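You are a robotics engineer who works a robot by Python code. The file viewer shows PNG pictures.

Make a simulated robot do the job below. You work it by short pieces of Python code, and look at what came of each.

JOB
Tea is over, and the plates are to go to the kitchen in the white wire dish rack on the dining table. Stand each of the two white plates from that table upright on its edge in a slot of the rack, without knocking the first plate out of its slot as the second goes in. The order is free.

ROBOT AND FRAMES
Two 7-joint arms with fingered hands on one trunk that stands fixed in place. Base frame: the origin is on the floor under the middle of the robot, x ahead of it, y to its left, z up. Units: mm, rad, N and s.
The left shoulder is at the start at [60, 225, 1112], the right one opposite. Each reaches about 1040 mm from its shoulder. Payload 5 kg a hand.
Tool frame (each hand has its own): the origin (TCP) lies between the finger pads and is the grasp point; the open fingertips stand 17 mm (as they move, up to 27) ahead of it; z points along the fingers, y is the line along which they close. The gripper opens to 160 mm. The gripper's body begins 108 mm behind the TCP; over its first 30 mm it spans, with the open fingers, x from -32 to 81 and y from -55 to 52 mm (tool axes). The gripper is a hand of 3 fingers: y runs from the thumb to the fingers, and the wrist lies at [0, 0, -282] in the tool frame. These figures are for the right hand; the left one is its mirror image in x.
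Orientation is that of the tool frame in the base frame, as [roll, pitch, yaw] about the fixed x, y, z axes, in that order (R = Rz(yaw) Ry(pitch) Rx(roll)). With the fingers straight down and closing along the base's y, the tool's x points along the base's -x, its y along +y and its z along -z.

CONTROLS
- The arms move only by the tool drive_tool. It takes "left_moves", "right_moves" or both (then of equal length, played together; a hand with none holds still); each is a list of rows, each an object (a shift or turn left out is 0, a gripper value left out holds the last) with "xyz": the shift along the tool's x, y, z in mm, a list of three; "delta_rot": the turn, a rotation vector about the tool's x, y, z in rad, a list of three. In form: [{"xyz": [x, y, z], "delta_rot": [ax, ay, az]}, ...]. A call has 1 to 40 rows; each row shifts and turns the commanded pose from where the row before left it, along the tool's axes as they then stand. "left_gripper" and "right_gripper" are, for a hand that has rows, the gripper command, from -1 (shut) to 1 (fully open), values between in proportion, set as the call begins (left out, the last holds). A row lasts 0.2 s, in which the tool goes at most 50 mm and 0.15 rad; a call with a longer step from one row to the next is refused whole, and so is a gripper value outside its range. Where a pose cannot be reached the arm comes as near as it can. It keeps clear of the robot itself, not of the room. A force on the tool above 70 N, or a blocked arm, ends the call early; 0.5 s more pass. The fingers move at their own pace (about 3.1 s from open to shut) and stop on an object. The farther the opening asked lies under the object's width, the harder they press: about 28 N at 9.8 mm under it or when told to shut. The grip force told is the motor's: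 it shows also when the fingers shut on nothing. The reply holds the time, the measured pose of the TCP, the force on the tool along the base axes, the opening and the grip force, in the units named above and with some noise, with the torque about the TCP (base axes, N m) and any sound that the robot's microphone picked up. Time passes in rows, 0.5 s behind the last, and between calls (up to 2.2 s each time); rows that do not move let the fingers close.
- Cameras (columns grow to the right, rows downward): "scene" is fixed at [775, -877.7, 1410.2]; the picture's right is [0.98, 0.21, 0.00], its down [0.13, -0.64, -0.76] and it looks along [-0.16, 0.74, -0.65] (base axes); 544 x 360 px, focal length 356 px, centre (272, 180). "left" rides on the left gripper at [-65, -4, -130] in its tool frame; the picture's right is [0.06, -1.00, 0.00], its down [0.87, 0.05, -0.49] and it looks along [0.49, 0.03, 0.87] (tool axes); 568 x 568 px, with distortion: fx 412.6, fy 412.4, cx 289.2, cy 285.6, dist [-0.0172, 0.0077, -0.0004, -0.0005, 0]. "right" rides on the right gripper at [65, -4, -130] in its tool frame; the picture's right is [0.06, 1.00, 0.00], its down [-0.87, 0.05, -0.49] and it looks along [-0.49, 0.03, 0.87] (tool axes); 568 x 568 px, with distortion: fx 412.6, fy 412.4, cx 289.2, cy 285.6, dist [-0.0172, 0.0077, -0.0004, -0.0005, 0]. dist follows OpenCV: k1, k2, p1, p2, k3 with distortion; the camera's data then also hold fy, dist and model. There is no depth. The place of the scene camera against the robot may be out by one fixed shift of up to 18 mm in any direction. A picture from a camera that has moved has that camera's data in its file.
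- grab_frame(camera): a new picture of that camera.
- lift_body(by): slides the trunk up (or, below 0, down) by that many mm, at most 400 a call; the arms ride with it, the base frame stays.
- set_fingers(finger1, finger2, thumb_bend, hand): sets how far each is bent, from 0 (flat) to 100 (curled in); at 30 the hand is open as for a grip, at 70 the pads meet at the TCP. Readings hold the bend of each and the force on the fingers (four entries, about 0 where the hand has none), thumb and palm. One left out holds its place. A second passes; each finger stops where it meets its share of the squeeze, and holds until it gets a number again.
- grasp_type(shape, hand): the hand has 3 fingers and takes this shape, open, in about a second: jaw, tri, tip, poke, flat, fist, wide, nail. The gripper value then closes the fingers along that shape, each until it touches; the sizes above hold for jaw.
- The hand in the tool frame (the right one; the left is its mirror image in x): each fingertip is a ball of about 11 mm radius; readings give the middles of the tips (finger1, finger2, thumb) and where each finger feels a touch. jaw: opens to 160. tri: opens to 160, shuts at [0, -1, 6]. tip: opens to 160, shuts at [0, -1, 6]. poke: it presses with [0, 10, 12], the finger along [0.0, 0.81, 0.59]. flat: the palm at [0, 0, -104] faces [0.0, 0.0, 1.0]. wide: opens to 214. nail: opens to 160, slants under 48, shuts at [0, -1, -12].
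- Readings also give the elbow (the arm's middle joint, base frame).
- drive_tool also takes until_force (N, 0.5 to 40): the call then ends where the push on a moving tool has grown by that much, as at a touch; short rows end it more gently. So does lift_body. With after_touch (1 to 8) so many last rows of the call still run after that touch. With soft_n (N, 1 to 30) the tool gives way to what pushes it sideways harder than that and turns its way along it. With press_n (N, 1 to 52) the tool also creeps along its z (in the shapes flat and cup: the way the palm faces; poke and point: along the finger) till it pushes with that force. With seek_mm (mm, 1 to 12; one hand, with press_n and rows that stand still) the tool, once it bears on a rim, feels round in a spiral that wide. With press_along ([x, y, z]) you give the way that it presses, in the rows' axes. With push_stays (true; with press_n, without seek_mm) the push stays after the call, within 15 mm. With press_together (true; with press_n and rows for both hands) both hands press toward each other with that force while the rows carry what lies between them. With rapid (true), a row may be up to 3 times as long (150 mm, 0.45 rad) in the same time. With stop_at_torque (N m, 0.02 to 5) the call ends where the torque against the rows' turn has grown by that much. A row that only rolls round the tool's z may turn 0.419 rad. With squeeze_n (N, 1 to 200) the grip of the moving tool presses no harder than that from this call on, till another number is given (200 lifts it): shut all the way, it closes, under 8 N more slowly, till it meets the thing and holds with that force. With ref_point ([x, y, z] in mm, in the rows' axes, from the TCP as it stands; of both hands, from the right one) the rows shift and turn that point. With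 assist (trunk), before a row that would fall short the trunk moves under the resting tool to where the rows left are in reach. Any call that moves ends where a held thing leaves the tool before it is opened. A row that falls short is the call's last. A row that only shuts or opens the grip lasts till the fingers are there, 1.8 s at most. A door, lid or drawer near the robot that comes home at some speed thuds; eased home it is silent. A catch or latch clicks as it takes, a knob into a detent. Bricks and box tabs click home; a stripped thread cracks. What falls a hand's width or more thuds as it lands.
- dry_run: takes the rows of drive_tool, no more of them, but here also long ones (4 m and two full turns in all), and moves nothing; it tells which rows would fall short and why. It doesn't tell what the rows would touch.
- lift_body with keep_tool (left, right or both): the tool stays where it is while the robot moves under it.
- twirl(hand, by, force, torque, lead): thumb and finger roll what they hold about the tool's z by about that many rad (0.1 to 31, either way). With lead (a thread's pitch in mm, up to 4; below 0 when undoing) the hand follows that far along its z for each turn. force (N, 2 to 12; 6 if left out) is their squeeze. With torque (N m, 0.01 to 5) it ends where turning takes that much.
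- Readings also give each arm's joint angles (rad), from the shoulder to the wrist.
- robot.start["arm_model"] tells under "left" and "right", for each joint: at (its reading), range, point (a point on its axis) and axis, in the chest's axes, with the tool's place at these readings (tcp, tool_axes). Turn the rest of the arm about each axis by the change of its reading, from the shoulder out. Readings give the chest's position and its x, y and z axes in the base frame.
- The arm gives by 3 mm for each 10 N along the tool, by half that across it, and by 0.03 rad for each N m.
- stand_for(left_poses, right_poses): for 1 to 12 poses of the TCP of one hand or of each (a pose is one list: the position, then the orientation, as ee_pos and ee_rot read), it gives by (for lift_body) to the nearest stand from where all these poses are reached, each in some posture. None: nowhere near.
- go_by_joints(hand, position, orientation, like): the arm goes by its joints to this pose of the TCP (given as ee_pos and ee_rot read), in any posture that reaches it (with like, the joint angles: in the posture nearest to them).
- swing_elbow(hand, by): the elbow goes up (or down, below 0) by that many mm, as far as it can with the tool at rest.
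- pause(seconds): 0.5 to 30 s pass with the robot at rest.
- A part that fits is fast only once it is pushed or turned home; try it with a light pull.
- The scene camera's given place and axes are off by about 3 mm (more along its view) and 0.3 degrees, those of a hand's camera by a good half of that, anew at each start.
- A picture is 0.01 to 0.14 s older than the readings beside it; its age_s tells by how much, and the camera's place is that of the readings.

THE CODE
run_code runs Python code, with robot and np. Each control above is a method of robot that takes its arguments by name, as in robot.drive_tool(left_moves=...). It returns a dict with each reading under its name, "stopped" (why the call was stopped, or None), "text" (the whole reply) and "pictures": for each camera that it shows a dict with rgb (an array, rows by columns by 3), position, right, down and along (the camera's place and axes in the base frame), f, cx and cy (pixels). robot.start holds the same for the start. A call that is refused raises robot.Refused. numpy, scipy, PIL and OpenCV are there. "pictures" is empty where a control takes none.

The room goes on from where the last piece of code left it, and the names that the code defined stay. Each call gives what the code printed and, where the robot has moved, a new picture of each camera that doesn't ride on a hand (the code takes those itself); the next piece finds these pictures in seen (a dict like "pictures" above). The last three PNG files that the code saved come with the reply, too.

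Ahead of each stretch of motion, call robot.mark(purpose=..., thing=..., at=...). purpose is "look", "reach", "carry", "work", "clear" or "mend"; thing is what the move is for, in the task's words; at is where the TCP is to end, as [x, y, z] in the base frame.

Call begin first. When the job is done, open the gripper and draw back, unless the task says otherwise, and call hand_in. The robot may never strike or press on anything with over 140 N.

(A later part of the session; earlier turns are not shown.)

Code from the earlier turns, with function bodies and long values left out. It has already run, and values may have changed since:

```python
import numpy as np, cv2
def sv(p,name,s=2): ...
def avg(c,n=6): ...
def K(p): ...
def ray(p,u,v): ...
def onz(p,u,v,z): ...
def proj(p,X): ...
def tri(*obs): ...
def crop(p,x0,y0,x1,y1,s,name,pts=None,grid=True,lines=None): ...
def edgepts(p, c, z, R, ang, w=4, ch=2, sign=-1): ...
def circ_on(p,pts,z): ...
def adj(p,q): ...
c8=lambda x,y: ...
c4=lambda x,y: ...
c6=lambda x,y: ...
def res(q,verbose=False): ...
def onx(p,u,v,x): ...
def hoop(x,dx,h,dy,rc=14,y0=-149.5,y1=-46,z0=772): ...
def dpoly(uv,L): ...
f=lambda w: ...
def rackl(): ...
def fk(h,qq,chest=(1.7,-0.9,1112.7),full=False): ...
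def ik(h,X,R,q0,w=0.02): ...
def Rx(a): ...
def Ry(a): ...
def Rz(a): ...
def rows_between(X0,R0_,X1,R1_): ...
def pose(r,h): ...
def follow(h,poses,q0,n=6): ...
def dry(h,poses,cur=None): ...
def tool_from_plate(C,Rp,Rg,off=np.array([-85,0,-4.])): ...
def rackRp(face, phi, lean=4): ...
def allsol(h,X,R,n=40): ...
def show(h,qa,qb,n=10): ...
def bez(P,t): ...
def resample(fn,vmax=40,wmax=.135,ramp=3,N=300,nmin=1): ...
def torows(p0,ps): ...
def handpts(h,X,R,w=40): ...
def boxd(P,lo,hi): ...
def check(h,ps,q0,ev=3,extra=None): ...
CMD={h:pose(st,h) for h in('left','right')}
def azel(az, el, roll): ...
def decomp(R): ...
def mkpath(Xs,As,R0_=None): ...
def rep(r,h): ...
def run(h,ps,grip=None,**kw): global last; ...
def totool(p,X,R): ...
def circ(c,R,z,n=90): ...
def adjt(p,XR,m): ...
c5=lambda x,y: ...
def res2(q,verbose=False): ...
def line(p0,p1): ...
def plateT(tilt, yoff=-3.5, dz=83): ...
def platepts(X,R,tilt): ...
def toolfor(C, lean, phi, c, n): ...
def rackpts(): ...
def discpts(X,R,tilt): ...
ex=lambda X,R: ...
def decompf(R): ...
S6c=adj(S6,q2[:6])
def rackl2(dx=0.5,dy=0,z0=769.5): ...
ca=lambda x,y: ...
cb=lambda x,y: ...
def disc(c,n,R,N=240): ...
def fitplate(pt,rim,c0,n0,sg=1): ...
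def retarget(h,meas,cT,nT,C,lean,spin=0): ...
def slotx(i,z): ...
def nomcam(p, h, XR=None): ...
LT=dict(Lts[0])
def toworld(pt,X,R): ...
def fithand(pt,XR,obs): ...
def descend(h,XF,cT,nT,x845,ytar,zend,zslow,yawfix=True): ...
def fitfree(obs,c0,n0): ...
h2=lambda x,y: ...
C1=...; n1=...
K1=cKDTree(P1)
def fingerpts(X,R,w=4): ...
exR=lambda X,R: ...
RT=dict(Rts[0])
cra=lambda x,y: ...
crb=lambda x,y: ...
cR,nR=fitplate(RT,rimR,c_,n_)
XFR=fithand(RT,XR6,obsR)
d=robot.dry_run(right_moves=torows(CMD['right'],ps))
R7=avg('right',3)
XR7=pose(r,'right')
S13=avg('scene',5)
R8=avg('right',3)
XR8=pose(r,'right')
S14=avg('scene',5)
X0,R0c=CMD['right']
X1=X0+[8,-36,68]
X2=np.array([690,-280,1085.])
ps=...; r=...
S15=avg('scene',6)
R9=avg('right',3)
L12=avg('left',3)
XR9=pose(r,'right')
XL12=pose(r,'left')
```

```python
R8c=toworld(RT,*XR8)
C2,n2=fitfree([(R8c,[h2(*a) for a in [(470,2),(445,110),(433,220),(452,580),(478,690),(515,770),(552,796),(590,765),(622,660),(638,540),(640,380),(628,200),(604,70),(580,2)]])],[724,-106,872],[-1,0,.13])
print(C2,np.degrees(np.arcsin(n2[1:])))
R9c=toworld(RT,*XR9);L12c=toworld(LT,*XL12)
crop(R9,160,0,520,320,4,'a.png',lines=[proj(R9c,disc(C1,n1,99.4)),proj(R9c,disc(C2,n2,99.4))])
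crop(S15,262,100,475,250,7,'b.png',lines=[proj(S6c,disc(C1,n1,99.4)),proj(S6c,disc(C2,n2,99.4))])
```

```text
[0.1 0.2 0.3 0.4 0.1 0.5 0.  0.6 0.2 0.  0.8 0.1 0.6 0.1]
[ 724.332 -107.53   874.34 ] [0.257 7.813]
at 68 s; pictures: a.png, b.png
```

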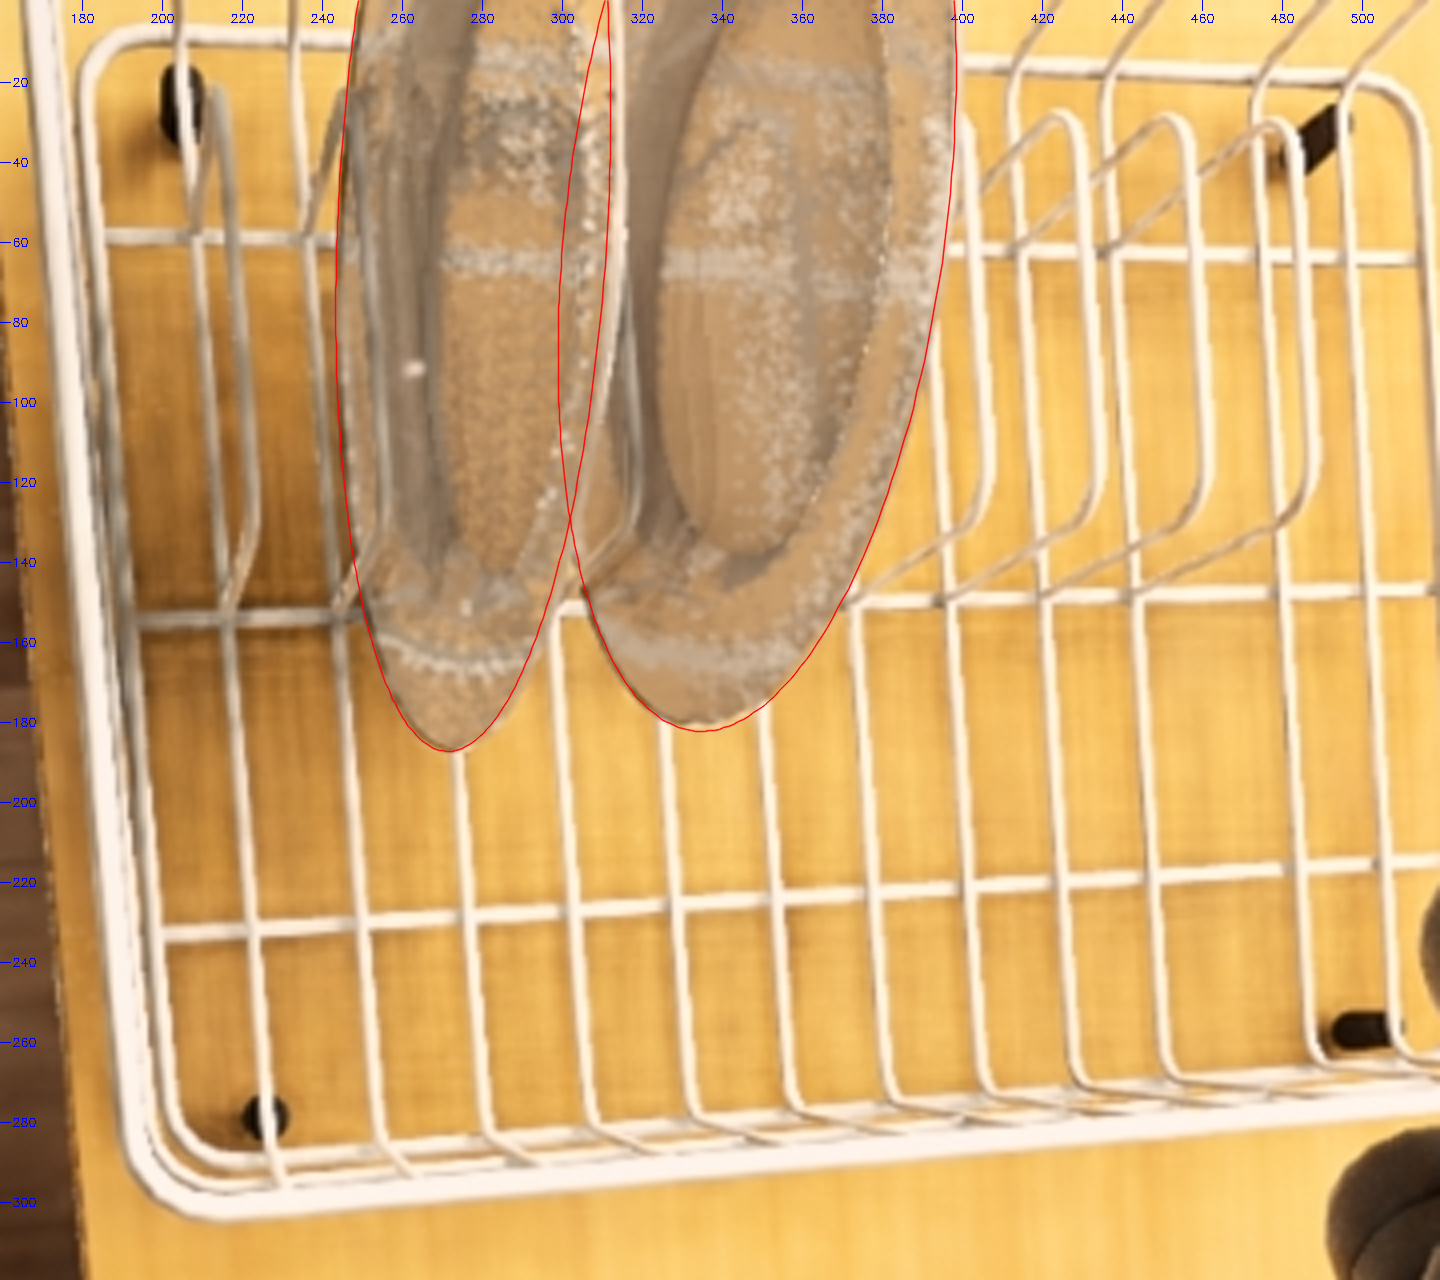

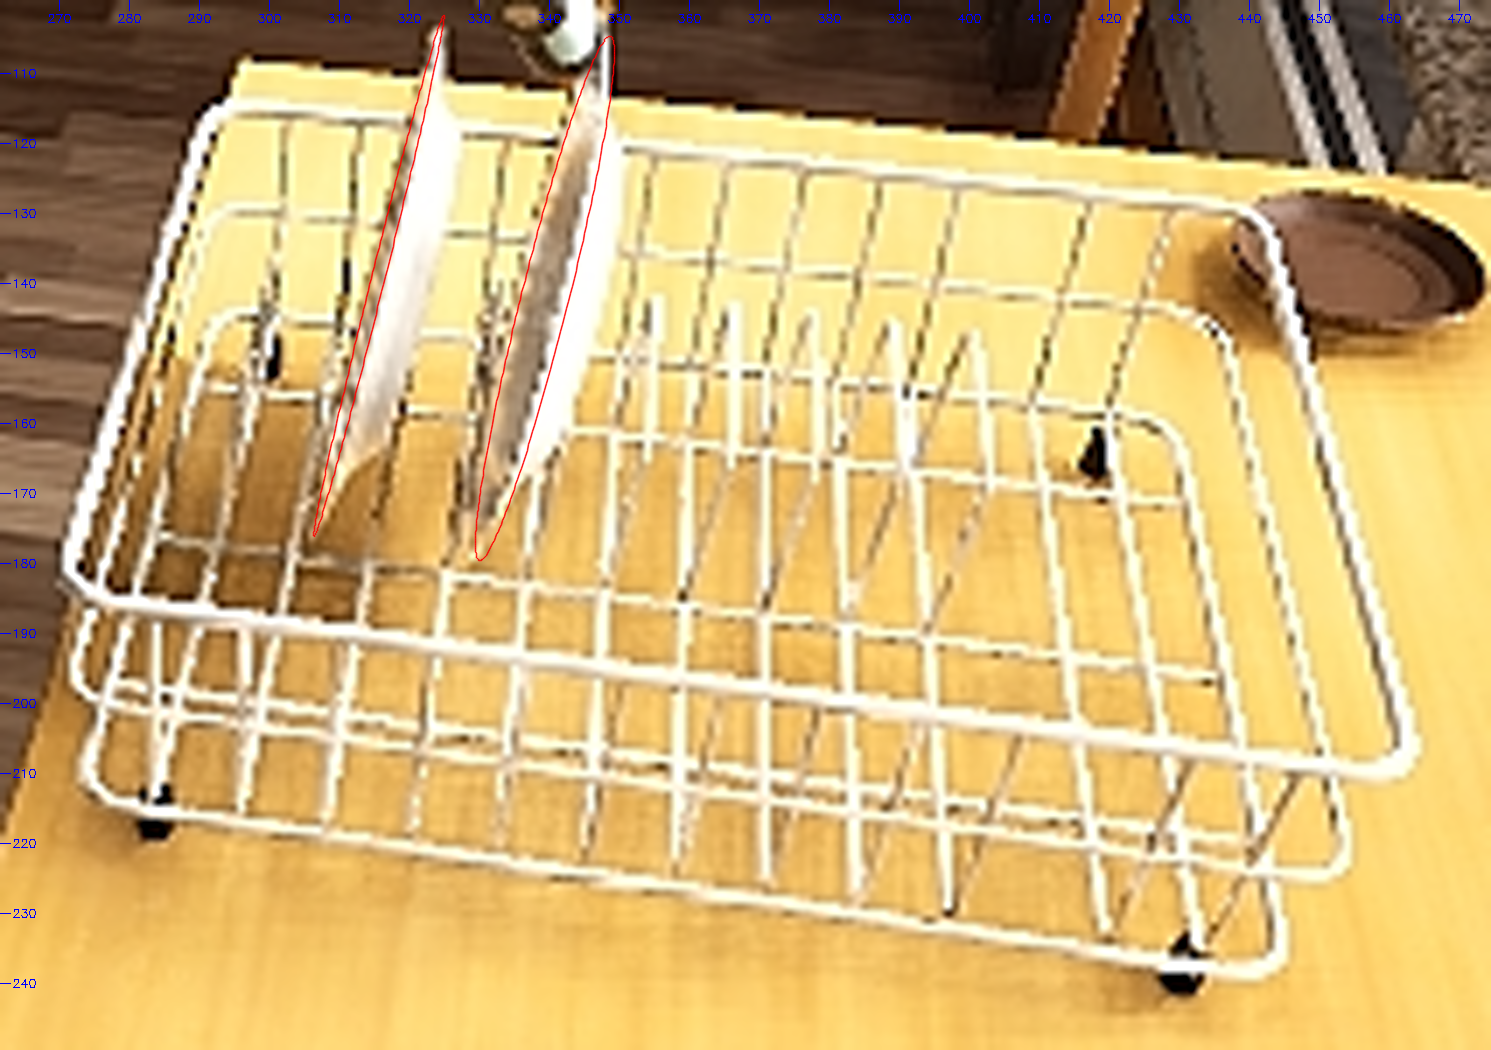

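Request:
hand_in()

```text
Handed in.
```

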